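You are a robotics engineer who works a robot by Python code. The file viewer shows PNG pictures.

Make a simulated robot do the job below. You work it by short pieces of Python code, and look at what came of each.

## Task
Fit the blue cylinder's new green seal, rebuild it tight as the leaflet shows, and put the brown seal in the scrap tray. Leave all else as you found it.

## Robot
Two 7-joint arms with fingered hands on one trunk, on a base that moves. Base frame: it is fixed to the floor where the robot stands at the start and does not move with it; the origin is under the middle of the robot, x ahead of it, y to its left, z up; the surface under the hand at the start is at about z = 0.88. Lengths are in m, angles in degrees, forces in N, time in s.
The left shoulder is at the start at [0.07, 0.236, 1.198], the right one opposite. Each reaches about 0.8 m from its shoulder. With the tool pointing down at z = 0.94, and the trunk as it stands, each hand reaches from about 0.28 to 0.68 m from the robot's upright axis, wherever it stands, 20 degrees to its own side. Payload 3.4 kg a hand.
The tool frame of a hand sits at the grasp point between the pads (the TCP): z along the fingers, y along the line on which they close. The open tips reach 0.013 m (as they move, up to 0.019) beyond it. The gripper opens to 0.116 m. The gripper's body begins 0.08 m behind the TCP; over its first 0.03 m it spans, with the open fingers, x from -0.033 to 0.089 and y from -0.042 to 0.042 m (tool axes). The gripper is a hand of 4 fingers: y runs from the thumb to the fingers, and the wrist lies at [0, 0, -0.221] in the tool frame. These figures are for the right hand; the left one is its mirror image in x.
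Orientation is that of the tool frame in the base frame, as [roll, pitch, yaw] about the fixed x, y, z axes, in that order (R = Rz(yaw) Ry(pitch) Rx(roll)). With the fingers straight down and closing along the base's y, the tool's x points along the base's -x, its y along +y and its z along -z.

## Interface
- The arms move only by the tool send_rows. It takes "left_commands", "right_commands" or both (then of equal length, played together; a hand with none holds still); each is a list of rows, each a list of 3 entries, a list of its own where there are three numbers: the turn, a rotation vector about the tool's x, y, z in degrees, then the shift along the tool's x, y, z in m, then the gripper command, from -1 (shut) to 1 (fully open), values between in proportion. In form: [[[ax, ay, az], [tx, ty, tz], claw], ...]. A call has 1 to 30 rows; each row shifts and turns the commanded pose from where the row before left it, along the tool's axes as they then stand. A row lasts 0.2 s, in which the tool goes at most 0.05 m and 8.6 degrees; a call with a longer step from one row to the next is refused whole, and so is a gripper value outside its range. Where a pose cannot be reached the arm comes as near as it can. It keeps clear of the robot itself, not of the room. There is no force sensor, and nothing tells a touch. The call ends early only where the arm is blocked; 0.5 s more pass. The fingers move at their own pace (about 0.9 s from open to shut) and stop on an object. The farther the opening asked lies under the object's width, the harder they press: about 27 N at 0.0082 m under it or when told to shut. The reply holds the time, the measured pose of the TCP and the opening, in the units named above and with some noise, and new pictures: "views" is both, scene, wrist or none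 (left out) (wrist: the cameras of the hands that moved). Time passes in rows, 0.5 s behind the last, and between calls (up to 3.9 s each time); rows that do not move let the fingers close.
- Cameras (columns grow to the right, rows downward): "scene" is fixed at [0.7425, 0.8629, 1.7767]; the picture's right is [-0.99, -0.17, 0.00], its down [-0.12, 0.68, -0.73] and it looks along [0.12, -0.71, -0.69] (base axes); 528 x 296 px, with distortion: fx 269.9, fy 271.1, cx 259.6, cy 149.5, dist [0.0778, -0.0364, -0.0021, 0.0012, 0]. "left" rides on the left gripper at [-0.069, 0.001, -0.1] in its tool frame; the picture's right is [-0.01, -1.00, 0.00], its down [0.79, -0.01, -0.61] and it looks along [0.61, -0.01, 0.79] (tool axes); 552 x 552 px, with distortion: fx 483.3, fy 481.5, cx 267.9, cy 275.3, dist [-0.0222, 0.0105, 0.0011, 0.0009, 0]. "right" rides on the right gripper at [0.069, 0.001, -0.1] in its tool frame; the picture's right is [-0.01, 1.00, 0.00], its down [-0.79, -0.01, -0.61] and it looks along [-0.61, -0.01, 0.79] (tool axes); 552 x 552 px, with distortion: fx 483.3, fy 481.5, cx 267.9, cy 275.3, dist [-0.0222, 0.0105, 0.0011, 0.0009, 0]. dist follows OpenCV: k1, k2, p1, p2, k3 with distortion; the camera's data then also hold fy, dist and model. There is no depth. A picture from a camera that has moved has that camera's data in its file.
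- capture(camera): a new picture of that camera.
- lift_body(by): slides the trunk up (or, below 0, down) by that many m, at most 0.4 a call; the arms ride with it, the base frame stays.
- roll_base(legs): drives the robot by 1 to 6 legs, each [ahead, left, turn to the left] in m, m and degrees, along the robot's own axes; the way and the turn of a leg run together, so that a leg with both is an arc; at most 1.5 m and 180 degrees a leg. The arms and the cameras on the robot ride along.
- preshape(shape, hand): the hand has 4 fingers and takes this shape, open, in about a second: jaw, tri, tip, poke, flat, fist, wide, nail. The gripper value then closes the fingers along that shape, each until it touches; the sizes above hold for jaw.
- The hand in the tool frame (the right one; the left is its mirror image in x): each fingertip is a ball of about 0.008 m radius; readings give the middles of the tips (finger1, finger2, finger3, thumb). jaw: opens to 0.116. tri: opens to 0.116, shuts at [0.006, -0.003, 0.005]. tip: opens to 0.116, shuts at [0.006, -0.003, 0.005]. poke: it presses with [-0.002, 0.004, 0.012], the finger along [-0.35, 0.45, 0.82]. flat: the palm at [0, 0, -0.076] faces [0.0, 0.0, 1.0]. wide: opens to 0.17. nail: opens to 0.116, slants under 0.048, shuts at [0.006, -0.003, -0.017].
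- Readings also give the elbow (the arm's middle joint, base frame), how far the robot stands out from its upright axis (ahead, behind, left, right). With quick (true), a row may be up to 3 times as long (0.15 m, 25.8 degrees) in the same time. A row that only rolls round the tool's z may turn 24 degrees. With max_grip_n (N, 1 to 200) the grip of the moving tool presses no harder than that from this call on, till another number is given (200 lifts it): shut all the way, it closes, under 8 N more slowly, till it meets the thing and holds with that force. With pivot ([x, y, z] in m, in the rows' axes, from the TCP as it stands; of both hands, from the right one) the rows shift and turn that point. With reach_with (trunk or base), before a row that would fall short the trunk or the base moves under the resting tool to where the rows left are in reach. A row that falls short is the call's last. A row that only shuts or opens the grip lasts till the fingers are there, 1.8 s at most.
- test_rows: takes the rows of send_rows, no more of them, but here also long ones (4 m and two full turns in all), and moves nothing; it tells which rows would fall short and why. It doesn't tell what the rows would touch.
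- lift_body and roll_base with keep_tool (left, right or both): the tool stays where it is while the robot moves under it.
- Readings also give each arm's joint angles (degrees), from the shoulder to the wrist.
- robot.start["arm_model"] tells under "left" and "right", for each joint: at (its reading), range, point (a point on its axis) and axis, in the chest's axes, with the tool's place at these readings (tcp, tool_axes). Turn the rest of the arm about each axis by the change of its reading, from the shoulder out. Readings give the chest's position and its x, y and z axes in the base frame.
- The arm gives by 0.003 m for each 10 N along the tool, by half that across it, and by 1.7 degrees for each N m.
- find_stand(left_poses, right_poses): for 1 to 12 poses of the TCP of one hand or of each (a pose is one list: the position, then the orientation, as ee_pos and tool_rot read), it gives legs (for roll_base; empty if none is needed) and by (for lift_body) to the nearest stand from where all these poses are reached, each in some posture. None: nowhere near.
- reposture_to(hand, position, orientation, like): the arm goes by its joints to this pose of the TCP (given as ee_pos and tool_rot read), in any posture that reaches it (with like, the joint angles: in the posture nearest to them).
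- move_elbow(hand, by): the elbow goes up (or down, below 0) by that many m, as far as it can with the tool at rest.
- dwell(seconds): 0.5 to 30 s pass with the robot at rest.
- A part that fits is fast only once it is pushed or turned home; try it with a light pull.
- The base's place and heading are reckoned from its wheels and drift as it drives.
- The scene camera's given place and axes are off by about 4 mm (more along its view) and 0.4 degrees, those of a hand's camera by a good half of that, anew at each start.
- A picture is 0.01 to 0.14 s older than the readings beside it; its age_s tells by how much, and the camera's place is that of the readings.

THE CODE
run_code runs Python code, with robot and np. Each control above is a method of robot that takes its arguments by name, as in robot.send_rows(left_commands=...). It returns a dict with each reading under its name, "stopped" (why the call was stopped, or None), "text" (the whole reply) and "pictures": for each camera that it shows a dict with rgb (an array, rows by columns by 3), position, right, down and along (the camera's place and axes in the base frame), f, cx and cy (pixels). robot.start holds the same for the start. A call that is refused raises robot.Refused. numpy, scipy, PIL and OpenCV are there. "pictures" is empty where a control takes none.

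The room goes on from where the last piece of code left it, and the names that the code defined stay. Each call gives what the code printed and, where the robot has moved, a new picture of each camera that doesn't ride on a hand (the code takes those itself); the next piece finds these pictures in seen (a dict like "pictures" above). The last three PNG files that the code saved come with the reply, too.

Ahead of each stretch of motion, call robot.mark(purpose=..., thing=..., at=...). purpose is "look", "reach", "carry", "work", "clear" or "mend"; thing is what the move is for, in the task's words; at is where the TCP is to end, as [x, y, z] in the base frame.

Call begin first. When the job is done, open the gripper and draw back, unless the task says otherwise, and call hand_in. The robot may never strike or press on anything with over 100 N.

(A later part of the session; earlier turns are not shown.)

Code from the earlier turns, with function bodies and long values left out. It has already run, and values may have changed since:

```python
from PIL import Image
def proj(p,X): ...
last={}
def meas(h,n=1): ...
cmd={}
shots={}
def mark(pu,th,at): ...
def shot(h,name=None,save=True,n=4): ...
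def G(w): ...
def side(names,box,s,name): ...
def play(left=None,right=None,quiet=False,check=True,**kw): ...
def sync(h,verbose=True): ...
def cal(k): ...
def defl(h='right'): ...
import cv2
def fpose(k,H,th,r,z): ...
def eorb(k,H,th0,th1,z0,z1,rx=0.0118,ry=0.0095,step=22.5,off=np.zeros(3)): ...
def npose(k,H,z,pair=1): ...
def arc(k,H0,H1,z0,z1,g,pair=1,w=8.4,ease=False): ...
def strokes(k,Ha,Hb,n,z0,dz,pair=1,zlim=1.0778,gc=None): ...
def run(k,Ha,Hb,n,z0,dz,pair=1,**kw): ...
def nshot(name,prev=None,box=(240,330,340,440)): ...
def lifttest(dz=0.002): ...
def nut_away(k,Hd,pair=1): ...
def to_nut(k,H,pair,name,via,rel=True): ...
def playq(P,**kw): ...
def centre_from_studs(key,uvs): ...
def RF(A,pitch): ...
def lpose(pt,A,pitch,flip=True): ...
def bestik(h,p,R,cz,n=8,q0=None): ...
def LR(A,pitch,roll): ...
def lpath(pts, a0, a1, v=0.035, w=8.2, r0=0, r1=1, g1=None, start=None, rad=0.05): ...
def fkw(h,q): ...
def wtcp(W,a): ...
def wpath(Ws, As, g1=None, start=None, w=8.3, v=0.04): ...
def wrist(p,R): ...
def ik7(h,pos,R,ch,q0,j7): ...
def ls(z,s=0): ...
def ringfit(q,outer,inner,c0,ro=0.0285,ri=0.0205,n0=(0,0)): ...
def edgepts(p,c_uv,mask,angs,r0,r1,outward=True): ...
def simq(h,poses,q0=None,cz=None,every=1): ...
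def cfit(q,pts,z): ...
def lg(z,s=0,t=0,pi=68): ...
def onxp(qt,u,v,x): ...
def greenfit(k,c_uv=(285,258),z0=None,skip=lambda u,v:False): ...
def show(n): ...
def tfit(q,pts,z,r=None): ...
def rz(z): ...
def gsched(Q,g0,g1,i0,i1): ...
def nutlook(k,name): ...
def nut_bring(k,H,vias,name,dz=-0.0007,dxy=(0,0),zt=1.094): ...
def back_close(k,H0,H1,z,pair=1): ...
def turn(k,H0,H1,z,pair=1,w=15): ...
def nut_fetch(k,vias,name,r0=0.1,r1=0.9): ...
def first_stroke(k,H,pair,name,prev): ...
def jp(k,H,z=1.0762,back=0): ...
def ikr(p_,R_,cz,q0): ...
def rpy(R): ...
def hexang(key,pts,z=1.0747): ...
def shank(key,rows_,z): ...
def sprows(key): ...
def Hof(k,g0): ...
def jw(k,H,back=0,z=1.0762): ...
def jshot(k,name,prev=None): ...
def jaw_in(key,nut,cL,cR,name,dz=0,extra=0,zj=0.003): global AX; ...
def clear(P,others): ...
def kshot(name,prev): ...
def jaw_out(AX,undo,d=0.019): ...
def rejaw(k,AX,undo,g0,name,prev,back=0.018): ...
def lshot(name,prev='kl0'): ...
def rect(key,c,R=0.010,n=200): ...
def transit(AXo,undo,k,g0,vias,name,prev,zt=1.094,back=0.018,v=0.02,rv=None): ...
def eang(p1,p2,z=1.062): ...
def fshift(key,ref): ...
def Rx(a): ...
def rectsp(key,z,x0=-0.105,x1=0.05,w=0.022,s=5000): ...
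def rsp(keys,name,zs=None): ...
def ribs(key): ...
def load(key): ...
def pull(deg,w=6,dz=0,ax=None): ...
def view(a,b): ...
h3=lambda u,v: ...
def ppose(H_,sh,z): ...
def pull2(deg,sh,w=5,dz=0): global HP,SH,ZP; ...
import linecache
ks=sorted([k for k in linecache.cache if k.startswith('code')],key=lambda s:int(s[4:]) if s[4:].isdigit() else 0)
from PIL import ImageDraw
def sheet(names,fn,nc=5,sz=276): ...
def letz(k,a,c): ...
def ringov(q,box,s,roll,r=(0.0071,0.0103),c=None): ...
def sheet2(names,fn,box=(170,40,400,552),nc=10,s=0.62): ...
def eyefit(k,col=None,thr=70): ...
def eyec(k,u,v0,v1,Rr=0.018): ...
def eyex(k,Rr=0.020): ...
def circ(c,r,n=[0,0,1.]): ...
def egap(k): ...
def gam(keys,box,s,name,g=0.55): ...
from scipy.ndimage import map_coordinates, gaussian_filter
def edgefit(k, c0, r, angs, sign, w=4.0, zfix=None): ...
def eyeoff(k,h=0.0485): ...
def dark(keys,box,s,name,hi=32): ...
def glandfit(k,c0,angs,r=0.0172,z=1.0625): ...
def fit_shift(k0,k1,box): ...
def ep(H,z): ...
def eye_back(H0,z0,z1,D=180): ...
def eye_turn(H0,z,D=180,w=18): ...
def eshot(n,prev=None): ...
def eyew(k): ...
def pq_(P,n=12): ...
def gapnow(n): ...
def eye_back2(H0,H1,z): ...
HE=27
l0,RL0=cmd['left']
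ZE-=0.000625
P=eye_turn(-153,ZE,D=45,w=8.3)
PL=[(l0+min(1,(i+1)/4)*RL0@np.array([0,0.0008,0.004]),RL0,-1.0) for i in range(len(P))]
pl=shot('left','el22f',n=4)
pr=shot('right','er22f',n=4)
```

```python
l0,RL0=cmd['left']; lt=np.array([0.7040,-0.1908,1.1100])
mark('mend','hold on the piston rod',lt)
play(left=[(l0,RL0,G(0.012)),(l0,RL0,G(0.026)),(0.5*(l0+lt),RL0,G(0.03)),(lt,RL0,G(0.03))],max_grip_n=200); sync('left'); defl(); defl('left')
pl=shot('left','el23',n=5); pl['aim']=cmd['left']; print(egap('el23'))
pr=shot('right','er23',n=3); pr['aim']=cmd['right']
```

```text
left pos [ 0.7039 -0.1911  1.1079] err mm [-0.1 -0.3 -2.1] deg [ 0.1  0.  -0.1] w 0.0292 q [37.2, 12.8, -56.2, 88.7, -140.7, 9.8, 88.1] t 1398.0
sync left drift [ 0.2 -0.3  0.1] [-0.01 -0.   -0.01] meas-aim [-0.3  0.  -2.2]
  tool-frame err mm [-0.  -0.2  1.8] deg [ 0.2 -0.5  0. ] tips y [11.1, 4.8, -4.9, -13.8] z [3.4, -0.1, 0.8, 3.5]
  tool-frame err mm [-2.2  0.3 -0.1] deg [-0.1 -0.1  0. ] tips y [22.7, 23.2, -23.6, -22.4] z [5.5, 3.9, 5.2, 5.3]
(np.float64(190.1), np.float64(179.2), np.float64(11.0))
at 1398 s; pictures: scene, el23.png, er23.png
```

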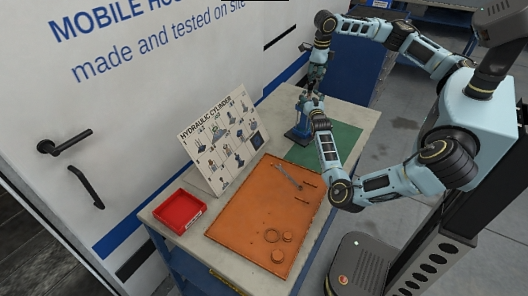

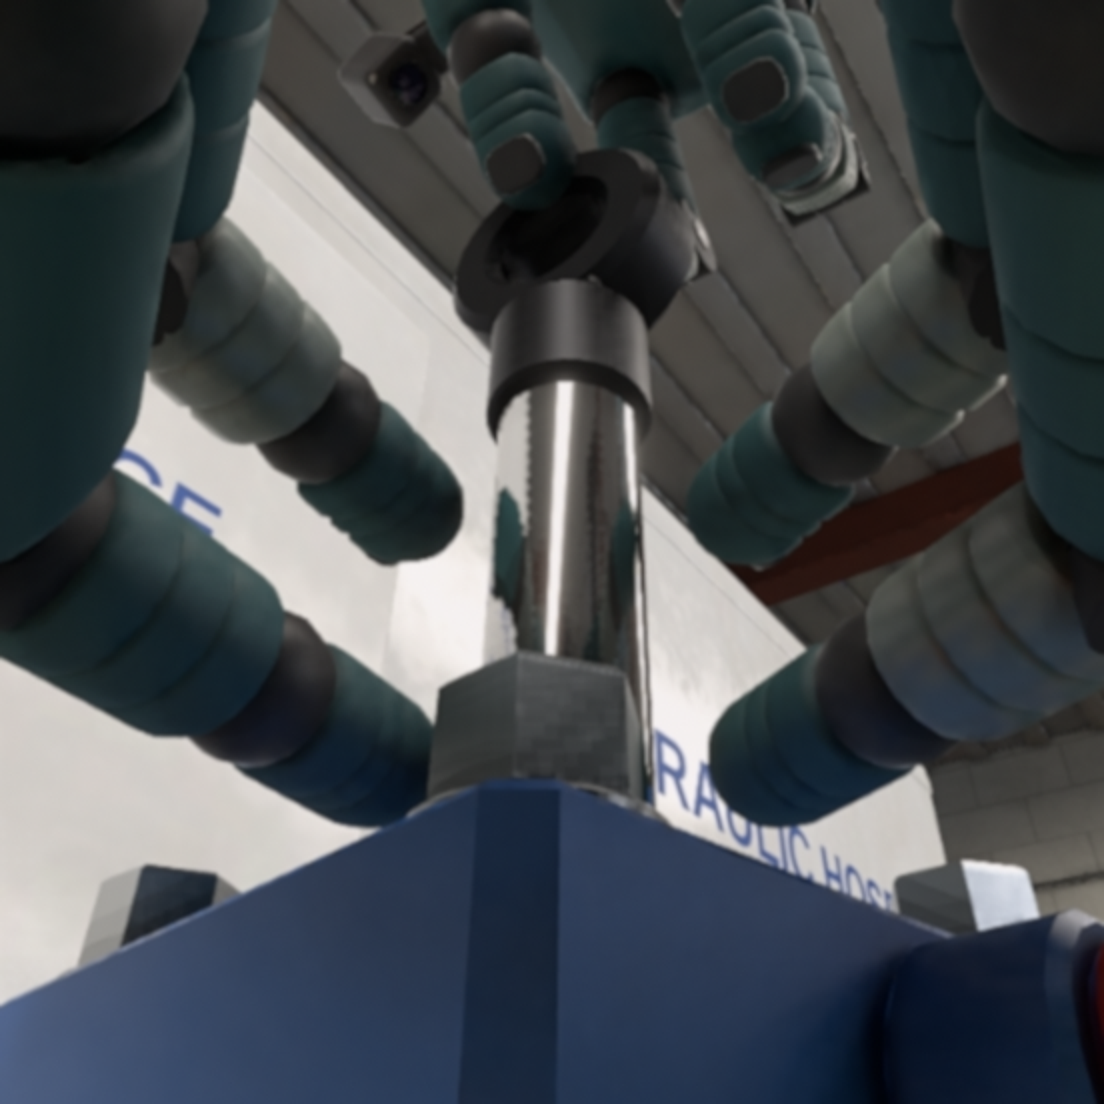

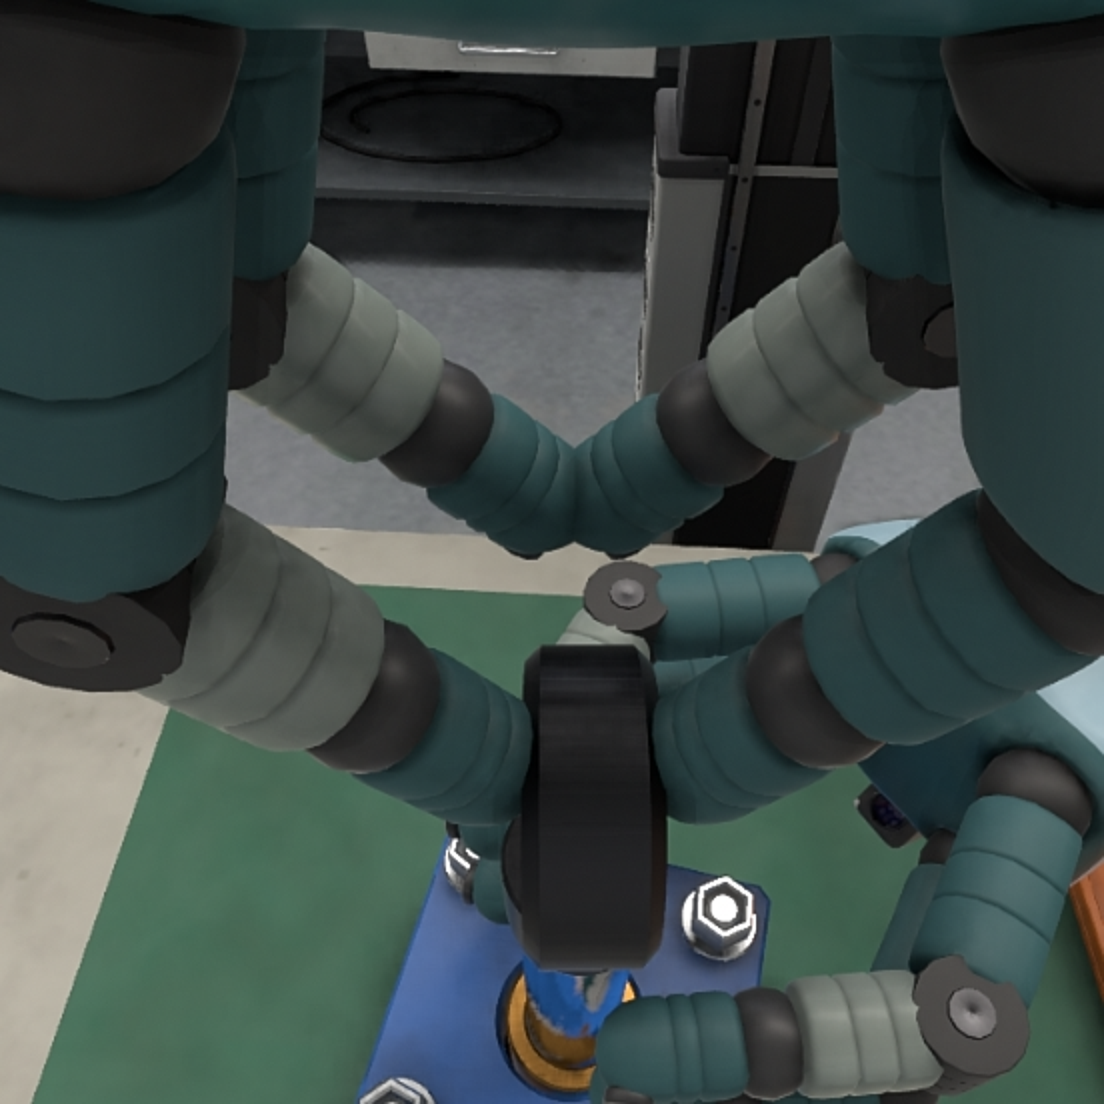

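```python
seq=['el2','el4','el8','el10','el11','el12','el13','el14','el15','el16','el17','el18','el19','el20','el21a','el21','el23']
W=Image.new('RGB',(6*300,3*330))
for i,k in enumerate(seq):
    g=(255*(shots[k]['rgb']/255.)**0.6).astype(np.uint8); im=Image.fromarray(g)
    x,y=(i%6)*300,(i//6)*330
    W.paste(im.crop((200,280,350,400)).resize((300,240),Image.BICUBIC),(x,y)); W.paste(im.crop((35,415,125,470)).resize((150,90),Image.BICUBIC),(x,y+240)); W.paste(im.crop((440,415,530,470)).resize((150,90),Image.BICUBIC),(x+150,y+240))
    ImageDraw.Draw(W).text((x+3,y+3),k,fill='yellow')
W.save('a.png')
sheet(['er0','er2','er6','er7','er10','er11','er12','er13','er14','er15','er18','er20','er21a','er21','er23'],'b.png',nc=5,sz=360)
```

```text
at 1398 s; pictures: a.png, b.png
```

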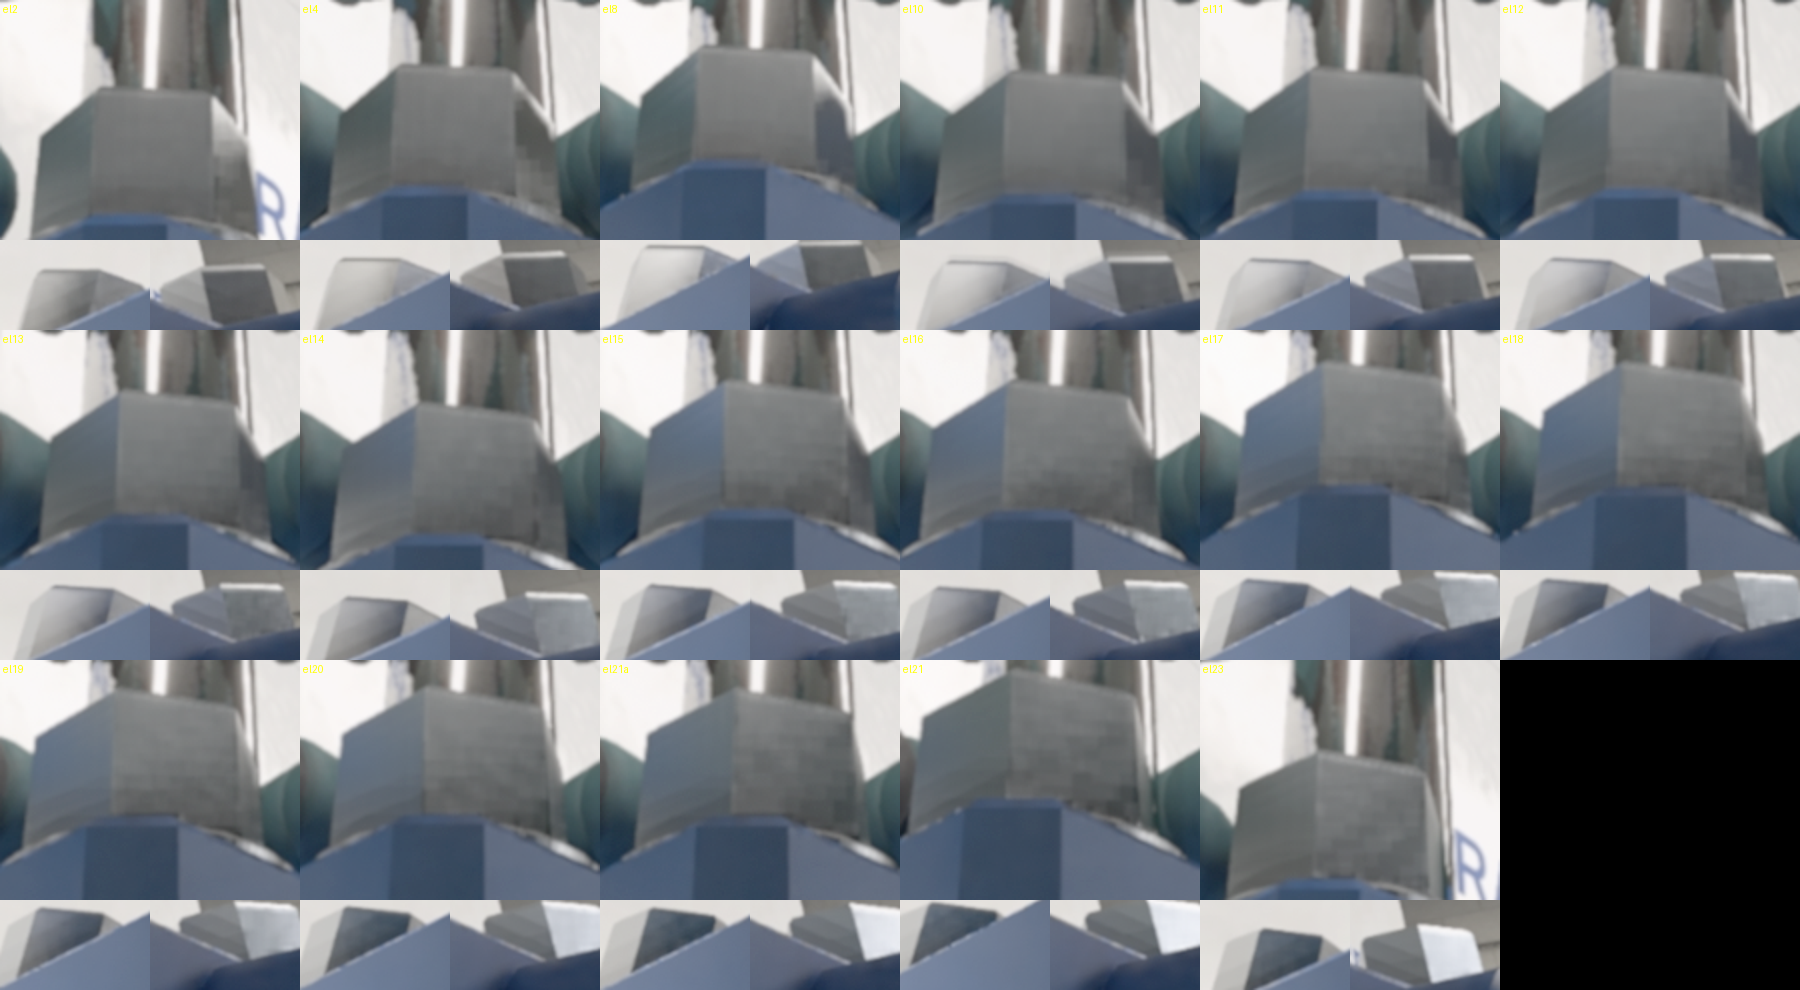

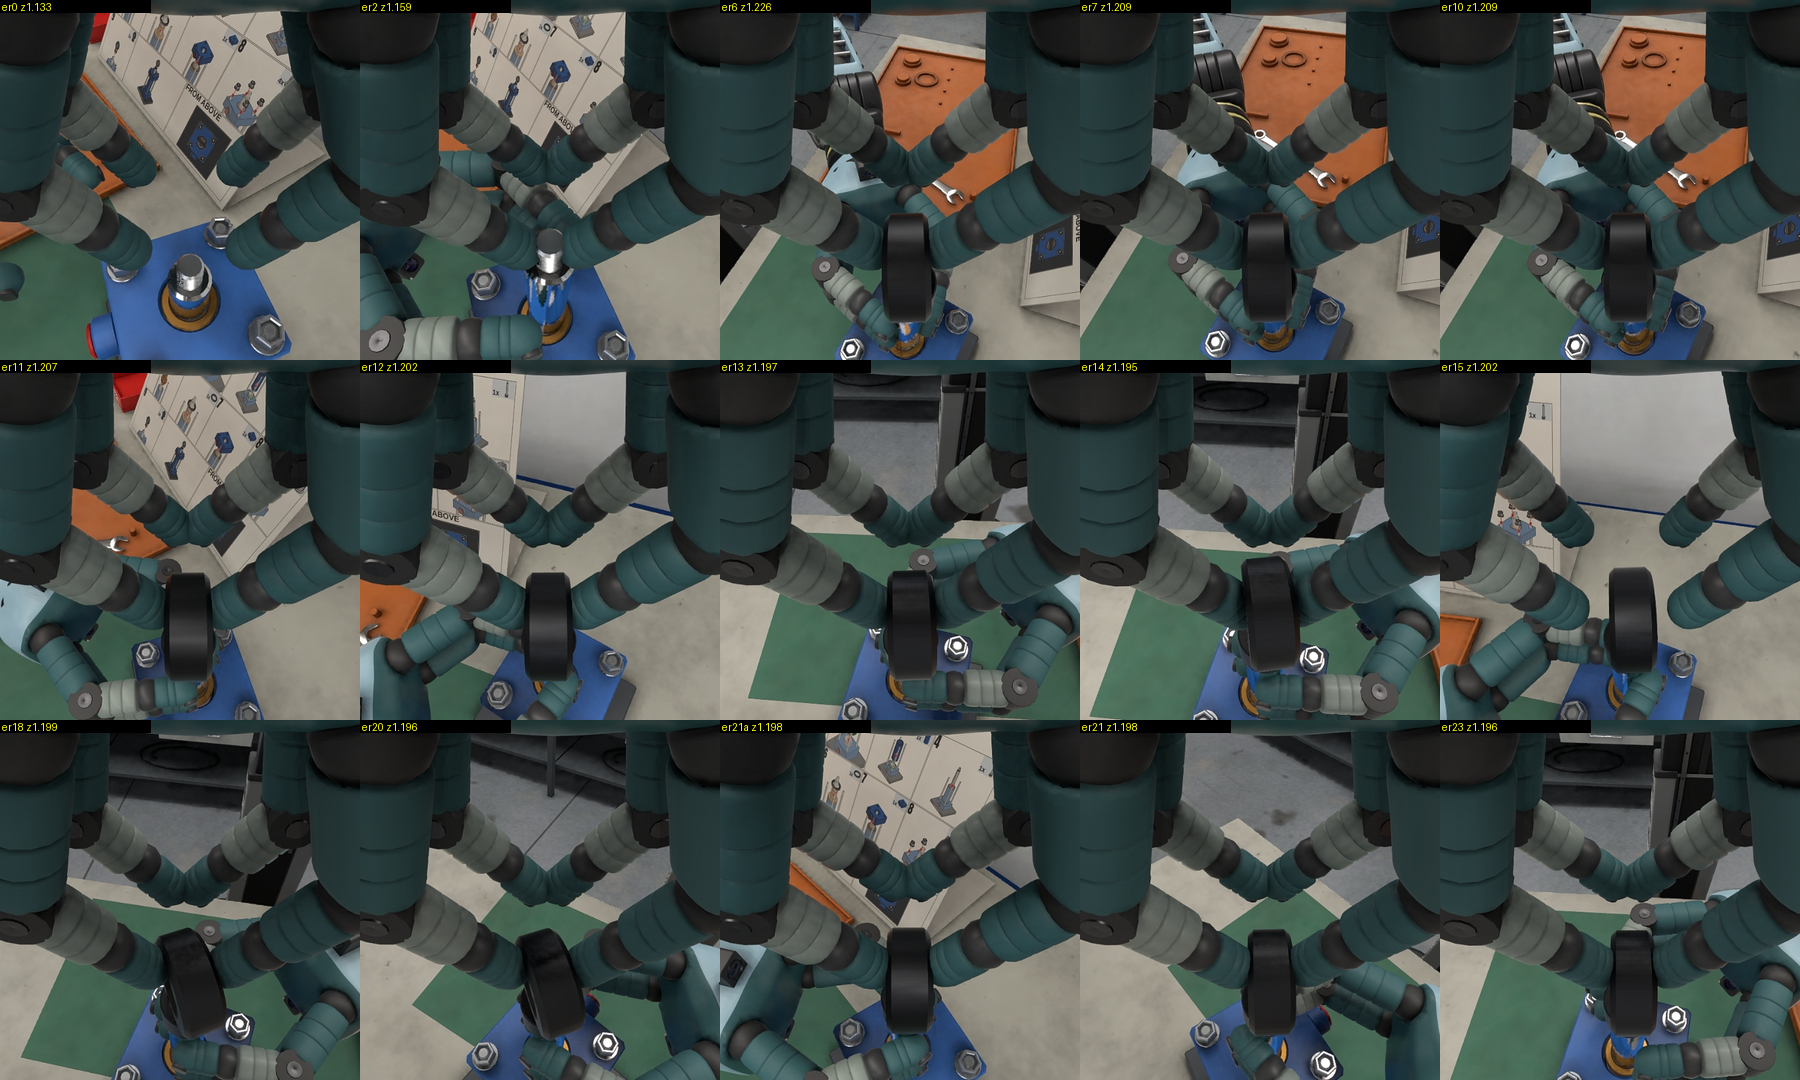

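```python
print([k for k in shots['er23'].keys()])
seq=['l6','l7','l8','l9','l10','l11','l12','l13','l14','l15','l16','l17','l18','l19','l20','l21','l22']
W=Image.new('RGB',(6*300,3*330))
for i,k in enumerate(seq):
    g=(255*(shots[k]['rgb']/255.)**0.6).astype(np.uint8); im=Image.fromarray(g)
    x,y=(i%6)*300,(i//6)*330
    W.paste(im.crop((200,280,350,400)).resize((300,240),Image.BICUBIC),(x,y)); W.paste(im.crop((35,415,125,470)).resize((150,90),Image.BICUBIC),(x,y+240)); W.paste(im.crop((440,415,530,470)).resize((150,90),Image.BICUBIC),(x+150,y+240))
    ImageDraw.Draw(W).text((x+3,y+3),k,fill='yellow')
W.save('a.png')
def nutview(k,c,z=1.0747,half=0.013,n=130):
    q=cal(k); s=np.linspace(-half,half,n); X,Y=np.meshgrid(s,-s); P=np.c_[c[0]+X.ravel(),c[1]+Y.ravel(),np.full(n*n,z)]
    d=(P-q['position'])@q['along']
    uv=proj(q,P).astype(np.float32).reshape(n,n,2)
    if d.min()<0.03 or not(5<uv[n//2,n//2,0]<547 and 5<uv[n//2,n//2,1]<547): return None
    return cv2.remap(shots[k]['rgb'],uv[...,0],uv[...,1],cv2.INTER_CUBIC)
def nutsheet(keys,NPs,fn,n=130):
    W=Image.new('RGB',(len(keys)*n,4*n)); d=ImageDraw.Draw(W)
    for i,k in enumerate(keys):
        for j,nm in enumerate(['FR','NL','NR','FL']):
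            im=nutview(k,NPs[nm],n=n)
            if im is not None: W.paste(Image.fromarray(im),(i*n,j*n))
            d.text((i*n+2,j*n+2),k+' '+nm,fill='yellow')
    W.save(fn)
NP2={'NL':np.array([0.6967,-0.156,0]),'NR':np.array([0.666,-0.2043,0]),'FR':np.array([0.7142,-0.2357,0]),'FL':np.array([0.7458,-0.187,0])}
nutsheet(['mr1','mr5','er0','er2','er6','er11','er12','er13','er15','er18','er20','er21a','er21','er23'],NP2,'b.png')
```

```text
['position', 'right', 'down', 'along', 'f', 'cx', 'cy', 'fy', 'dist', 'model', 'age_s', 'rgb', 'tcp', 'R', 'cmd', 'tips', 'hand', 'up', 'aim']
at 1398 s; pictures: a.png, b.png
```

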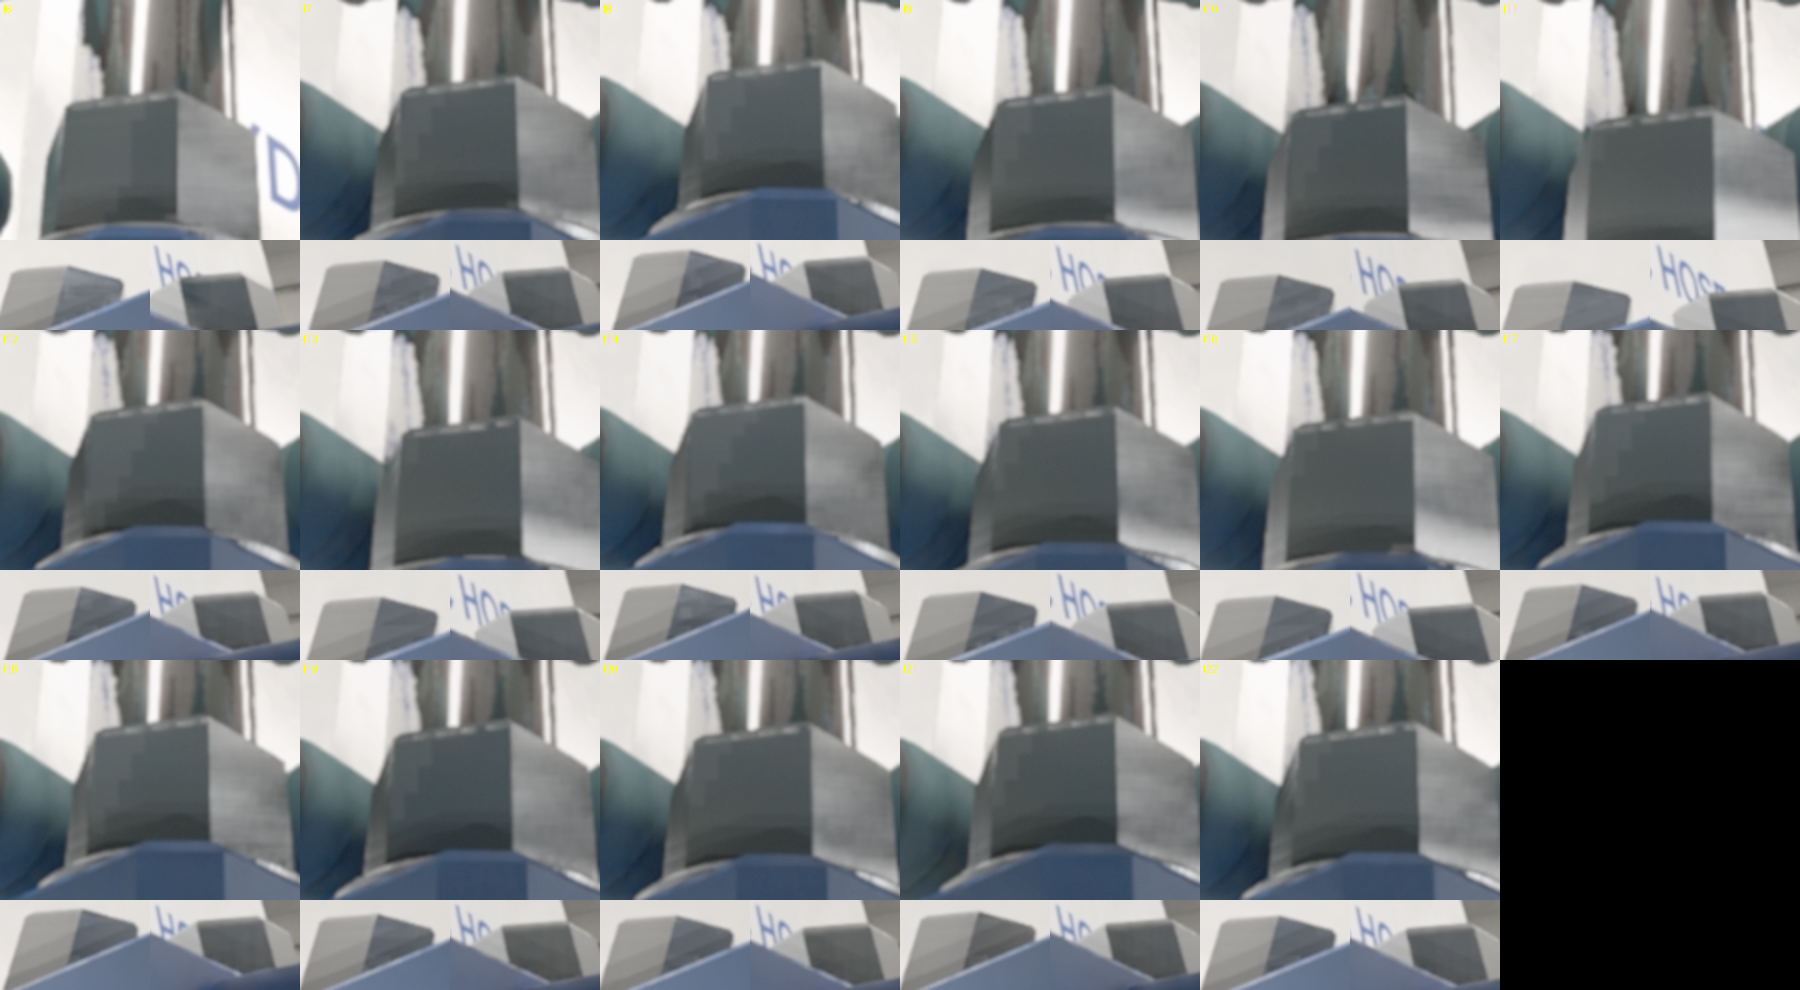

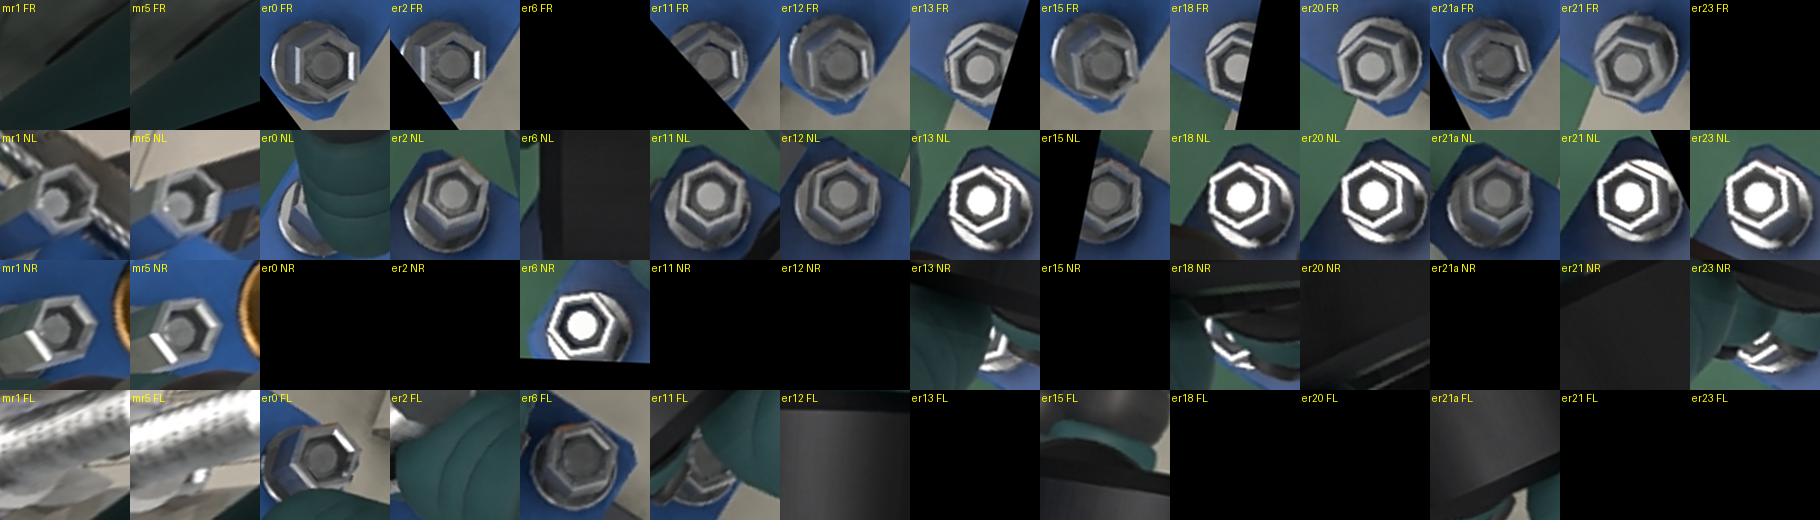

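```python
def hexauto(k,c,show=False):
    n=160; half=0.013; im=nutview(k,c,n=n,half=half)
    if im is None: return None
    g=gaussian_filter(np.sqrt(im.astype(float).mean(2)),1.5); gy,gx=np.gradient(g); gy=-gy
    s=np.linspace(-half,half,n); X,Y=np.meshgrid(s,-s); best_=None
    # search centre and angle: sum |normal gradient| along inner and outer hexagon
    def score(cx,cy,a):
        tot=0
        for r in (0.0064,0.00465):
            for i in range(6):
                an=np.radians(a+30+60*i); nx,ny=np.cos(an),np.sin(an); t=np.linspace(-0.42,0.42,9)*r
                px=cx+r*nx-t*ny; py=cy+r*ny+t*nx; u=(px+half)/(2*half)*(n-1); v=(half-py)/(2*half)*(n-1)
                d=map_coordinates(gx,[v,u],order=1)*nx+map_coordinates(gy,[v,u],order=1)*ny; tot+=np.sqrt(abs(d.mean()))
        return tot
    th=np.arctan2(gy,gx); m=gx**2+gy**2; rr=np.hypot(X,Y); w=(rr>0.003)&(rr<0.0085)
    z=(np.sqrt(m)*np.exp(6j*th))[w].sum()/np.sqrt(m)[w].sum(); a0=(np.degrees(np.angle(z))/6-30)%60
    return round(a0,1),round(abs(z),2)
TT={'mr0':1281,'mr1':1286,'mr2':1288,'mr4':1291,'mr5':1297,'er0':1302,'er1':1304,'er2':1306.5,'er6':1321,'er7':1322.5,'er10':1326,'er11':1329,'er12':1331,'er13':1338,'er14':1346,'er15':1350,'er18':1368,'er20':1384,'er21a':1388,'er21':1394,'er23':1398}
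al=list(shots.keys())
for k in [k for k in al[al.index('k43'):] if shots[k].get('hand')=='right' and shots[k]['tcp'][2]>1.0]:
    if 'aim' not in shots[k]: shots[k]['aim']=shots[k]['cmd']
    r={nm:hexauto(k,NP2[nm]) for nm in ['FR','NL','NR','FL']}
    print(k,TT.get(k,''),'  '.join('%s %5.1f (%.2f)'%(nm,*v) if v and v[1]>0.17 else '%s   --        '%nm for nm,v in r.items()))
```

```text
k43  FR   --          NL  18.4 (0.38)  NR  44.4 (0.49)  FL  16.1 (0.41)
k44  FR   --          NL  18.5 (0.36)  NR  44.7 (0.55)  FL  15.9 (0.41)
k53  FR   --          NL  18.3 (0.37)  NR  45.9 (0.45)  FL  14.8 (0.48)
k54  FR   --          NL  18.9 (0.30)  NR   --          FL  15.1 (0.42)
k55  FR   --          NL   --          NR  35.6 (0.31)  FL  11.3 (0.38)
k56  FR   --          NL   --          NR   --          FL  11.1 (0.40)
k57  FR   --          NL  12.1 (0.21)  NR   --          FL  11.9 (0.39)
k58  FR   --          NL  12.7 (0.36)  NR   --          FL  11.6 (0.41)
mr0 1281 FR   --          NL  12.9 (0.36)  NR   --          FL  11.7 (0.41)
mr1 1286 FR  39.1 (0.57)  NL  17.8 (0.32)  NR   7.5 (0.56)  FL   --        
mr2 1288 FR  38.7 (0.57)  NL  19.0 (0.35)  NR   7.9 (0.58)  FL   --        
mr3  FR  38.6 (0.58)  NL  18.9 (0.36)  NR   7.1 (0.55)  FL  16.7 (0.18)
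mr4 1291 FR  38.7 (0.56)  NL  18.3 (0.29)  NR   7.3 (0.53)  FL  16.8 (0.22)
mr5 1297 FR  38.5 (0.57)  NL  18.0 (0.41)  NR   7.5 (0.50)  FL   --        
er0 1302 FR  29.8 (0.48)  NL   --          NR   --          FL  10.7 (0.43)
er1 1304 FR  29.3 (0.51)  NL  12.5 (0.22)  NR   --          FL  12.1 (0.34)
er2 1306.5 FR  26.8 (0.25)  NL  17.6 (0.48)  NR   --          FL   --        
er6 1321 FR   --          NL  31.0 (0.46)  NR   7.0 (0.49)  FL  16.6 (0.39)
er7 1322.5 FR   --          NL   --          NR   9.7 (0.52)  FL  16.0 (0.39)
er8  FR   --          NL   --          NR   9.7 (0.48)  FL  17.5 (0.32)
er9  FR   --          NL  53.3 (0.18)  NR  10.7 (0.49)  FL  17.1 (0.42)
er10 1326 FR   --          NL  54.0 (0.19)  NR  12.2 (0.53)  FL  18.7 (0.39)
er11 1329 FR   --          NL  22.9 (0.46)  NR   --          FL   --        
er12 1331 FR  37.4 (0.29)  NL  24.3 (0.48)  NR   --          FL  24.8 (0.51)
er13 1338 FR  31.0 (0.24)  NL  24.9 (0.46)  NR  17.4 (0.19)  FL   --        
er14 1346 FR   --          NL  26.4 (0.45)  NR  14.1 (0.26)  FL   --        
er15 1350 FR  39.1 (0.30)  NL  22.7 (0.48)  NR   --          FL  48.7 (0.34)
er18 1368 FR  33.7 (0.30)  NL  28.8 (0.46)  NR   --          FL   --        
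er20 1384 FR  42.4 (0.52)  NL  31.5 (0.51)  NR  27.8 (0.47)  FL   --        
er21a 1388 FR  46.9 (0.41)  NL  33.4 (0.46)  NR   --          FL  26.1 (0.43)
er21 1394 FR  45.8 (0.46)  NL  33.6 (0.50)  NR   --          FL   --        
er22  FR   --          NL  34.2 (0.48)  NR   --          FL   --        
er22f  FR   --          NL  34.2 (0.48)  NR   --          FL   --        
er23 1398 FR   --          NL  33.8 (0.53)  NR   --          FL   --
at 1398 s; pictures: none, as the robot has not moved
```

```python
out=[]
for k in ks:
    n=int(k[4:]) if k[4:].isdigit() else 0
    if 333<=n<=389:
        s=''.join(linecache.cache[k][2]).strip()
        if 'play(' in s or 'def ' in s or 'pull' in s: out.append('##'+k+'\n'+s[:900])
txt='\n'.join(out); print(len(txt)); open('h1.txt','w').write(txt)
out=[]
for k in ks:
    n=int(k[4:]) if k[4:].isdigit() else 0
    if 405<=n<=431:
        s=''.join(linecache.cache[k][2]).strip(); out.append('##'+k+'\n'+s[:1000])
txt=''.join(x+'\n' for x in out); print(len(txt)); open('h2.txt','w').write(txt)
```

```text
13307
13221
at 1398 s; pictures: none, as the robot has not moved
```

View /workdir/runs/start0/h1.txt

```text
     1	##code334
     2	j,a1,a2=setjaw('sp7',(263.3,110.3),(300.5,103.3),(254.5,90),(290.3,83.3))
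     3	JA=15.5; dju=np.array([-np.cos(np.radians(JA)),np.sin(np.radians(JA)),0]); lat=np.array([dju[1],-dju[0],0]); JAW=(j+0.00375*dju)*[1,1,0]; print(JAW)
     4	def Hof(k,g0): 
     5	    gam=g0+((VERT[k]-g0+30)%60-30); return gam-180-JA
     6	HS_={'FR':Hof('FR',258),'NL':Hof('NL',200),'NR':Hof('NR',203),'FL':Hof('FL',141)}; print(HS_)
     7	def jw(k,H,back=0,z=1.0762): p_,R_=jp(k,H,z,back); return p_+R_@JAW
     8	p0,R0=cmd['right']; H=HS_['FR']
     9	e=jw('FR',H,0.017)
    10	pts=[p0+R0@JAW+[0,0,0.10],np.array([0.655,0.02,1.10]),np.array([0.635,-0.20,1.095]),e+0.025*hd(H+180+JA)+[0,0,0.006],e]
    11	P0=[(p0+[0,0,0.003],R0,-1),(p0+[0,0,0.010],R0,-1)]
    12	Q=curve('right',pts,RH('right',H),v=0.035,w=8.3,start=(P0[-1][0]+R0@JAW,R0,-1),rad=0.04,r0=0.2,r1=0.8)
    13	PS=P0+[(p_-R_@JAW,R_,g_) for p_,R_,g_ in Q]; print(len(PS)); test('right',PS)
    14	for p_,R_,g_ in PS[::2]: print(p_.round(3)
    15	##code335
    16	def jshot(k,name,prev=None):
    17	    sync('right',False); p=shot('right',name,save=False); p['aim']=cmd['right']
    18	    side(([prev] if prev else [])+[name],(232,55,328,135),10,'a.png')
    19	    print('pred nut',proj(cal(name),NP[k]+[0,0,1.0747]).round(1),'H',round(heading('right'),1))
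    20	mark('carry','spanner',jp('FR',H)[0])
    21	play(right=PS); defl(); jshot('FR','j1')
    22	##code337
    23	p0,R0=cmd['right']; p1=p0-R0@dju*0.018; mark('mend','nut',p1)
    24	play(right=path('right',[dict(p=p1,n=3,ease=False)])); defl(); jshot('FR','j3','j1')
    25	p=shot('left','j3l',save=False); p['aim']=cmd['left']; Image.fromarray(p['rgb']).save('b.png')
    26	##code346
    27	H=Hof('FR',221); print(H)
    28	ZJ=1.0754
    29	mark('reach','first nut, with the spanner',jp('FR',H,ZJ,0.018)[0])
    30	P=jaw_path([jw('FR',44,0.020,ZJ),jw('FR',H,0.018,ZJ)],RH('right',H),w=7.5,r1=1.0)
    31	play(right=P,max_grip_n=6); defl()
    32	jshot('FR','k1','k0')
    33	##code348
    34	def jaw_in(key,nut,cL,cR,name,dz=0,extra=0,zj=0.003):
    35	    global AX
    36	    al,la,j=jaw_off(key,nut,cL,cR,zj); p0,R0=cmd['right']; p0=p0+[0,0,dz]
    37	    la=la-l0-0.0003; al=al-a0+0.0145+extra
    38	    P=path('right',[dict(p=p0+R0@(lat*la+dju*0.002),n=2),dict(p=p0+R0@(lat*la+dju*al),n=4,ease=False)])
    39	    mark('reach','nut, with the spanner',P[-1][0])
    40	    play(right=P,quiet=True); defl(); sync('right',False); p=shot('right',name,save=False); p['aim']=cmd['right']; side([key,name],(232,55,328,145),10,'a.png')
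    41	    AX=cmd['right'][0]+cmd['right'][1]@j
    42	jaw_in('k1',(272.5,76.4),(266.7,119.3),(303.5,113.2),'k2',dz=0.001,zj=0.0043); print(AX)
    43	##code349
    44	def clear(P,others):
    45	    T=np.array(last['right_fingertips'])
    46	    for p,R,g in P:
    47	        W=p+T@R.T; s=[]
    48	        for k in others:
    49	            dt=np.linalg.norm((W-NP[k])[:,:2],axis=1).min()-0.008-0.0075
    50	            # shank
    51	            a=p+R@JAW; b=p+R@np.array([0.08,0,0]); t=np.clip((NP[k]-a)[:2]@(b-a)[:2]/((b-a)[:2]@(b-a)[:2]),0,1)
    52	            ds=np.linalg.norm((a+t*(b-a)-NP[k])[:2])-0.007-0.0075
    53	            s.append((k,round(dt*1000,1),round(ds*1000,1)))
    54	        v=-R[:,0]; print(round(np.degrees(np.arctan2(v[1],v[0])),1),s)
    55	p0,R0=cmd['right']; sh=R0@np.array([0,-0.0007,0]); AX=AX+sh; print(AX)
    56	P=spin('right',AX,-32,w=4,start=(p0+sh,R0,-1)); clear(P,['NR'])
    57	##code350
    58	P=spin('right',AX,-29.5,w=6,start=(p0+sh,R0,-1))
    59	mark('work','first nut: tighten with the spanner',P[-1][0])
    60	play(right=P); defl()
    61	def kshot(name,prev):
    62	    p=shot('right',name,save=False); p['aim']=cmd['right']; side([prev,name],(232,65,328,145),10,'a.png'); print('H',round(heading('right'),1))
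    63	kshot('k3','k2')
    64	##code351
    65	r_=hexang('k3',[(261.3,100),(275,92.5),(292.5,94),(299.5,104.5),(287,114.5),(266.7,111.7)]); print(r_)
    66	VERT['FR']=r_[0]; JA=14.9; dju=np.array([-np.cos(np.radians(JA)),np.sin(np.radians(JA)),0]); lat=np.array([dju[1],-dju[0],0]); JAW=np.array([-0.0873,0.0005,0])
    67	NP['FR']=np.array([0.7172,-0.2412,0]); ZJ=1.0766
    68	H=Hof('FR',255); print(H)
    69	def jaw_out(AX,undo,d=0.019):
    70	    P=spin('right',AX,undo,w=3); p,R,g=P[-1]
    71	    return P+path('right',[dict(p=p+R@(-dju*d),n=3,ease=False)],start=P[-1])
    72	P=jaw_out(AX,2.5)
    73	P2=spin('right',NP['FR'],H-heading('right')-2.5,w=8.3,start=P[-1])
    74	pe,Re=jp('FR',H,ZJ,0.018); dd=pe-P2[-1][0]; print(dd)
    75	P2=[(p+dd*(i+1)/len(P2),R,g) for i,(p,R,g) in enumerate(P2)]
    76	mark('reach','first nut, next flats',pe)
    77	play(right=P+P2); defl()
    78	jshot('FR','k4','k1')
    79	##code353
    80	p0,R0=cmd['right']; sh=R0@(dju*0.0013)+[0,0,0.0007]; AX=np.array([0.7170,-0.2425,0])
    81	P=[(p0+sh,R0,-1)]; P+=spin('right',AX,-22,w=5.5,start=P[-1])
    82	mark('work','first nut: tighten with the spanner',P[-1][0])
    83	play(right=P); defl(); kshot('k6','k5')
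    84	q=shot('left','kl1',save=False); q['aim']=cmd['left']; side(['kl0','kl1'],(200,110,360,380),4,'b.png')
    85	##code354
    86	print(hexang('k6',[(258.5,102.5),(272,93.8),(289.5,95.5),(297.5,106.5),(285,116.5),(264.5,113.8)]))
    87	p0,R0=cmd['right']
    88	P=spin('right',AX+[0,0.0005,0],-12,w=4,dz=-0.0005)
    89	play(right=P); defl(); kshot('k7','k6')
    90	def lshot(name,prev='kl0'):
    91	    q=shot('left',name,save=False); q['aim']=cmd['left']
    92	    a=shots[prev]['rgb'].mean(2).astype(np.float32); b=q['rgb'].mean(2).astype(np.float32)
    93	    out=[]
    94	    for nm,(x0,y0,x1,y1) in dict(head=(232,172,342,215),plate=(200,335,350,380),bg=(330,40,440,120)).items():
    95	        W=np.eye(2,3,dtype=np.float32); W[:,2]=x0,y0
    96	        try: _,W=cv2.findTransformECC(a[y0:y1,x0:x1],b,W,cv2.MOTION_TRANSLATION,(3,100,1e-6),None,3); out.append((nm,(W[:,2]-[x0,y0]).round(2).tolist()))
    97	        except Exception as e: out.append((nm,None))
    98	    print(out)
    99	lshot('kl2')
   100	##code355
   101	print(hexang('k7',[(256,101.5),(269.5,92.5),(287.5,94),(295,104.8),(282.5,114.8),(262.3,113)]))
   102	P=spin('right',AX+[0,0.001,0],-10,w=4)
   103	play(right=P); defl(); kshot('k8','k7'); lshot('kl3')
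   104	##code356
   105	print(hexang('k8',[(253.7,102.8),(266.8,93.5),(284.5,94.8),(292.5,105.5),(280.3,115.8),(260,114.2)]))
   106	P=spin('right',AX+[0,0.001,0],-10,w=4)
   107	play(right=P); defl(); kshot('k9','k8'); lshot('kl4')
   108	##code357
   109	print(hexang('k9',[(252.7,102.5),(265.8,93),(283.3,94),(291.5,105),(279.5,115.5),(259,114)]))
   110	P=spin('right',AX+[0,0.001,0],-9.5,w=4); clear(P,['NR'])
   111	play(right=P); defl(); kshot('k10','k9'); lshot('kl5')
   112	##code361
   113	VERT['FR']=20.0
   114	def rejaw(k,AX,undo,g0,name,prev,back=0.018):
   115	    H=Hof(k,g0); print('H',H)
   116	    P=jaw_out(AX,undo)
   117	    P2=spin('right',NP[k],H-heading('right')-undo,w=8.3,start=P[-1])
   118	    pe,Re=jp(k,H,ZJ,back); dd=pe-P2[-1][0]; print(dd)
   119	    P2=[(p+dd*(i+1)/len(P2),R,g) for i,(p,R,g) in enumerate(P2)]
   120	    mark('reach','nut, next flats',pe)
   121	    play(right=P+P2); defl(); jshot(k,name,prev)
   122	rejaw('FR',AX+[0,0.0005,0],7,260,'k11','k4')
   123	##code363
   124	AX=np.array([0.7173,-0.2420,0])
   125	P=spin('right',AX,-22,w=4.5,dz=-0.0006)
   126	mark('work','first nut: tighten with the spanner',P[-1][0])
   127	play(right=P); defl(); kshot('k13','k12'); lshot('kl6')
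   128	##code364
   129	print(hexang('k13',[(251.8,104),(264.5,94.2),(282.5,95),(291.5,106),(279.7,116.7),(259,115.3)]))
   130	P=spin('right',AX+[0,0.0005,0],-8,w=2.7)
   131	play(right=P); defl(); kshot('k14','k13'); lshot('kl7')
   132	##code365
   133	print(hexang('k14',[(252.8,101.8),(265.8,92),(283.5,93),(292.5,104),(280.7,114),(260,112.8)]))
   134	def lshot(name,prev='kl0'):
   135	    q=shot('left',name,save=False); q['aim']=cmd['left']
   136	    a=shots[prev]['rgb'].mean(2).astype(np.float32); b=q['rgb'].mean(2).astype(np.float32)
   137	    out={}
   138	    for nm,(x0,y0,x1,y1) in dict(head=(232,178,342,215),plate=(200,335,350,380),tray=(125,450,260,545),mat=(425,280,465,340)).items():
   139	        W=np.eye(2,3,dtype=np.float32); W[:,2]=x0,y0
   140	        try: _,W=cv2.findTransformECC(a[y0:y1,x0:x1],b,W,cv2.MOTION_TRANSLATION,(3,100,1e-6),None,3); out[nm]=(W[:,2]-[x0,y0]).round(2).tolist()
   141	        except Exception as e: out[nm]=None
   142	    print(out)
   143	P=spin('right',AX+[0,0.0005,0],-8,w=2.7)
   144	play(right=P); defl(); kshot('k15','k14'); lshot('kl8')
   145	##code369
   146	P=spin('right',AX+[0,0.0008,0],-8,w=2.7)
   147	play(right=P); defl(); kshot('k16','k15'); lshot('kl9')
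   148	##code370
   149	from scipy.ndimage import map_coordinates
   150	import matplotlib; matplotlib.use('Agg'); import matplotlib.pyplot as plt
   151	def rect(key,c,R=0.010,n=200):
   152	    q=toolcam('right',shots[key]); zt=shots[key]['tcp'][2]-1.0747
   153	    C0=ontz(q,*c,zt); f=(C0-q['position'])*[1,1,0]; f/=np.linalg.norm(f); r=np.array([-f[1],f[0],0])
   154	    if r[1]>0: r=-r
   155	    g=np.linspace(-R,R,n); X=C0+g[None,:,None]*r-g[:,None,None]*f
   156	    uv=proj(q,X.reshape(-1,3)); im=shots[key]['rgb'].astype(float)
   157	    return np.stack([map_coordinates(im[...,k],[uv[:,1],uv[:,0]],order=3).reshape(n,n) for k in range(3)],-1).clip(0,255)
   158	CS={'r75':(277.3,91.5),'r77':(286.5,95),'r79':(283,94.7),'r80':(279.7,93),'k2':(284.5,103.5),'k3':(280.3,102.8),'k6':(277.8,104.8),'k8':(273,104.4),'k10':(269.4,103.1),'k14':(272.5,103),'k15':(269.4,104.3),'k16':(268,102.9)}
   159	ims=[rect(k,c) for k,c in CS.items()]
   160	W=np.vstack([np.hstack(ims[i:i+4]) for i in (0,4
   161	##code371
   162	def rect(key,c,R=0.010,n=200):
   163	    q=toolcam('right',shots[key]); zt=shots[key]['tcp'][2]-1.0747
   164	    C0=ontz(q,*c,zt); f=(C0-q['position'])*[1,1,0]; f/=np.linalg.norm(f); r=np.array([-f[1],f[0],0])
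   165	    if r[1]>0: r=-r
   166	    g=np.linspace(-R,R,n); X=C0+g[None,:,None]*r-g[:,None,None]*f
   167	    uv=proj(q,X.reshape(-1,3)); im=shots[key]['rgb'].astype(float)
   168	    return np.stack([map_coordinates(im[...,k],[uv[:,1],uv[:,0]],order=3).reshape(n,n) for k in range(3)],-1).clip(0,255)
   169	CS={'r75':(277.3,91.5),'r77':(286.5,95),'r79':(283,94.7),'r80':(279.7,93),'k2':(284.5,103.5),'k3':(280.3,102.8),'k6':(277.8,104.8),'k8':(273,104.4),'k10':(269.4,103.1),'k14':(272.5,103),'k15':(269.4,104.3),'k16':(268,102.9)}
   170	ims=[rect(k,c) for k,c in CS.items()]
   171	W=np.vstack([np.hstack(ims[i:i+4]) for i in (0,4,8)]).astype(np.uint8); Image.fromarray(W).resize((1600,1200),Image.BICUBIC).save('rectn.png')
   172	g=np.linspace(10,-10,
   173	##code372
   174	print(hexang('k16',[(248.2,102),(260.8,92),(278.8,92.7),(288,103.8),(276.5,114),(255.5,113)]))
   175	P=spin('right',AX+[0,0.0008,0],-10,w=3.4)
   176	play(right=P); defl(); kshot('k17','k16'); lshot('kl10')
   177	##code375
   178	NDONE={'FR':35.3}
   179	def transit(AXo,undo,k,g0,vias,name,prev,zt=1.094,back=0.018,v=0.02,rv=None):
   180	    H=Hof(k,g0); print('H',H)
   181	    P=jaw_out(AXo,undo); p,R,g=P[-1]; R1=RH('right',H)
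   182	    j0=p+R@JAW; je=jw(k,H,back,ZJ)
   183	    pts=[j0+R@(-dju*0.004)+[0,0,zt-j0[2]]]+[np.r_[x,zt] for x in vias]+[jw(k,H,back+0.010,zt-0.004),je]
   184	    Q=curve('right',pts,R1,v=v,w=8.0,start=(j0,R,g),rad=0.015,r0=0.1,r1=0.85,rv=rv)
   185	    Q=[(p-R@JAW,R,g) for p,R,g in Q]
   186	    return P,Q
   187	P,Q=transit(AX+[-0.0005,0.0015,0],9,'NL',200,[(0.668,-0.215)],'k18','k11')
   188	for p,R,g in Q: print((p+R@JAW).round(3),round(np.linalg.norm((p+R@JAW)[:2]-[0.7046,-0.203])*1000))
   189	test('right',P+Q)
   190	pe=jp('NL',4.7,ZJ); test('right',[(*pe,-1)]+spin('right',NP['NL'],-110,w=10,start=(*pe,-1)))
   191	##code376
   192	mark('clear','first nut',P[-1][0])
   193	Qe=Q[-1][0]
   194	mark('reach','second nut (diagonal), with the spanner',Qe)
   195	play(right=P+Q); defl(); jshot('NL','k18','k11')
   196	##code379
   197	AX=np.array([0.6921,-0.1635,0]); p0,R0=cmd['right']
   198	P=spin('right',AX,-80,w=6.5,dz=-0.0004,start=(p0+R0@np.array([0,0.0004,0]),R0,-1))
   199	mark('work','second nut: tighten with the spanner',P[-1][0])
   200	play(right=P); defl(); kshot('k20','k19'); lshot('kl11')
   201	##code382
   202	shots['k20'].pop('aim',None)
   203	a=hexang('k20',[(223.8,121.3),(235,110),(253.5,109.5),(265,120.3),(254.5,131.5),(233.7,132)]); print('NL',a)
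   204	b=hexang('k20',[(337.5,63),(343,56),(359.5,55.5),(371.5,63.3),(365.5,72),(348,72.5)]); print('NR',b)
   205	q=cal('k20')
   206	def eang(p1,p2,z=1.062): d=onz(q,*p2,z)-onz(q,*p1,z); return round(np.degrees(np.arctan2(d[1],d[0])),1)
   207	print('NL->NR',np.degrees(np.arctan2(*(b[1]-a[1])[::-1])).round(1),np.linalg.norm(b[1]-a[1]).round(4),'edges',eang((288,147),(378,94)),eang((283,37),(335,65.5)),eang((175,62.5),(227,42)))
   208	print('old NL->NR',np.degrees(np.arctan2(*(NP['NR']-NP['NL'])[1::-1])).round(1))
   209	print('gland centre',onz(q,256,88,1.062).round(4))
   210	##code384
   211	def fshift(key,ref):
   212	    a=shots[ref]['rgb'].astype(float); b=shots[key]['rgb'].astype(float)
   213	    f=lambda x:((x[...,1]+x[...,2])/2-x[...,0])/(x.sum(2)+30)
   214	    out=[]
   215	    for (r0,r1,c0,c1) in [(372,384,240,380),(249,259,245,340)]:
   216	        pr=f(b)[r0:r1,c0:c1].mean(0); m=pr<0.5*(np.percentile(pr,90)+np.percentile(pr,10)); 
   217	        ii=np.where(m)[0]; 
   218	        # longest run of non-teal
   219	        runs=np.split(ii,np.where(np.diff(ii)>1)[0]+1); rr=max(runs,key=len); out.append((c0+rr[0],c0+rr[-1]))
   220	    return out
   221	for k in ['r75','r76','r77','r78','r79','r80','k1','k2','k3','k5','k6','k7','k8','k9','k10','k12','k13','k14','k15','k16','k17','k18','k19','k20']:
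   222	    o=fshift(k,'k1'); print(k,o,'near',np.mean(o[0]),'far',np.mean(o[1]))
   223	side(['r75','r77','k2','k10','k17','k20'],(230,60,370,470),2,'bend.png')
   224	##code385
   225	q=toolcam('right',shots['k20']); nt=ontz(q,244.3,120.8,shots['k20']['tcp'][2]-1.0747); print('nut in tool',nt.round(4))
   226	far=ontz(q,293,254,0.004); print(far.round(4),'nut to far pair',np.linalg.norm((nt-far)[:2]).round(4))
   227	L=np.linalg.norm((nt-far)[:2])-far[0]
   228	JAW=np.array([-L,0.0005,0]); print(JAW)
   229	# new places of the nuts: turn -5.5 deg, NL to its measured place
   230	NLn=np.array([0.6967,-0.1551,0]); old=dict(NP)
   231	for k in NP: NP[k]=NLn+Rz(-5.5)@(old[k]-old['NL'])
   232	C=np.mean([NP[k] for k in NP],0); CY=-32.4; print(NP,C)
   233	VERT.update(NL=17.8,NR=18.0,FL=15.1,FR=29.8); NDONE['NL']=17.8
   234	p1,R1=jp('NL',-59,1.0772)
   235	print(cmd['right'][0],p1)
   236	P=jaw_path([p1+R1@JAW],R1,w=4,r1=1.0)
   237	mark('clear','second nut',p1)
   238	play(right=P); defl(); p=shot('right','k21',save=False); side(['k19','k21'],(210,50,370,470),3,'k21s.png'); print(fshift('k21','k1')); lshot('kl12','kl11')
```

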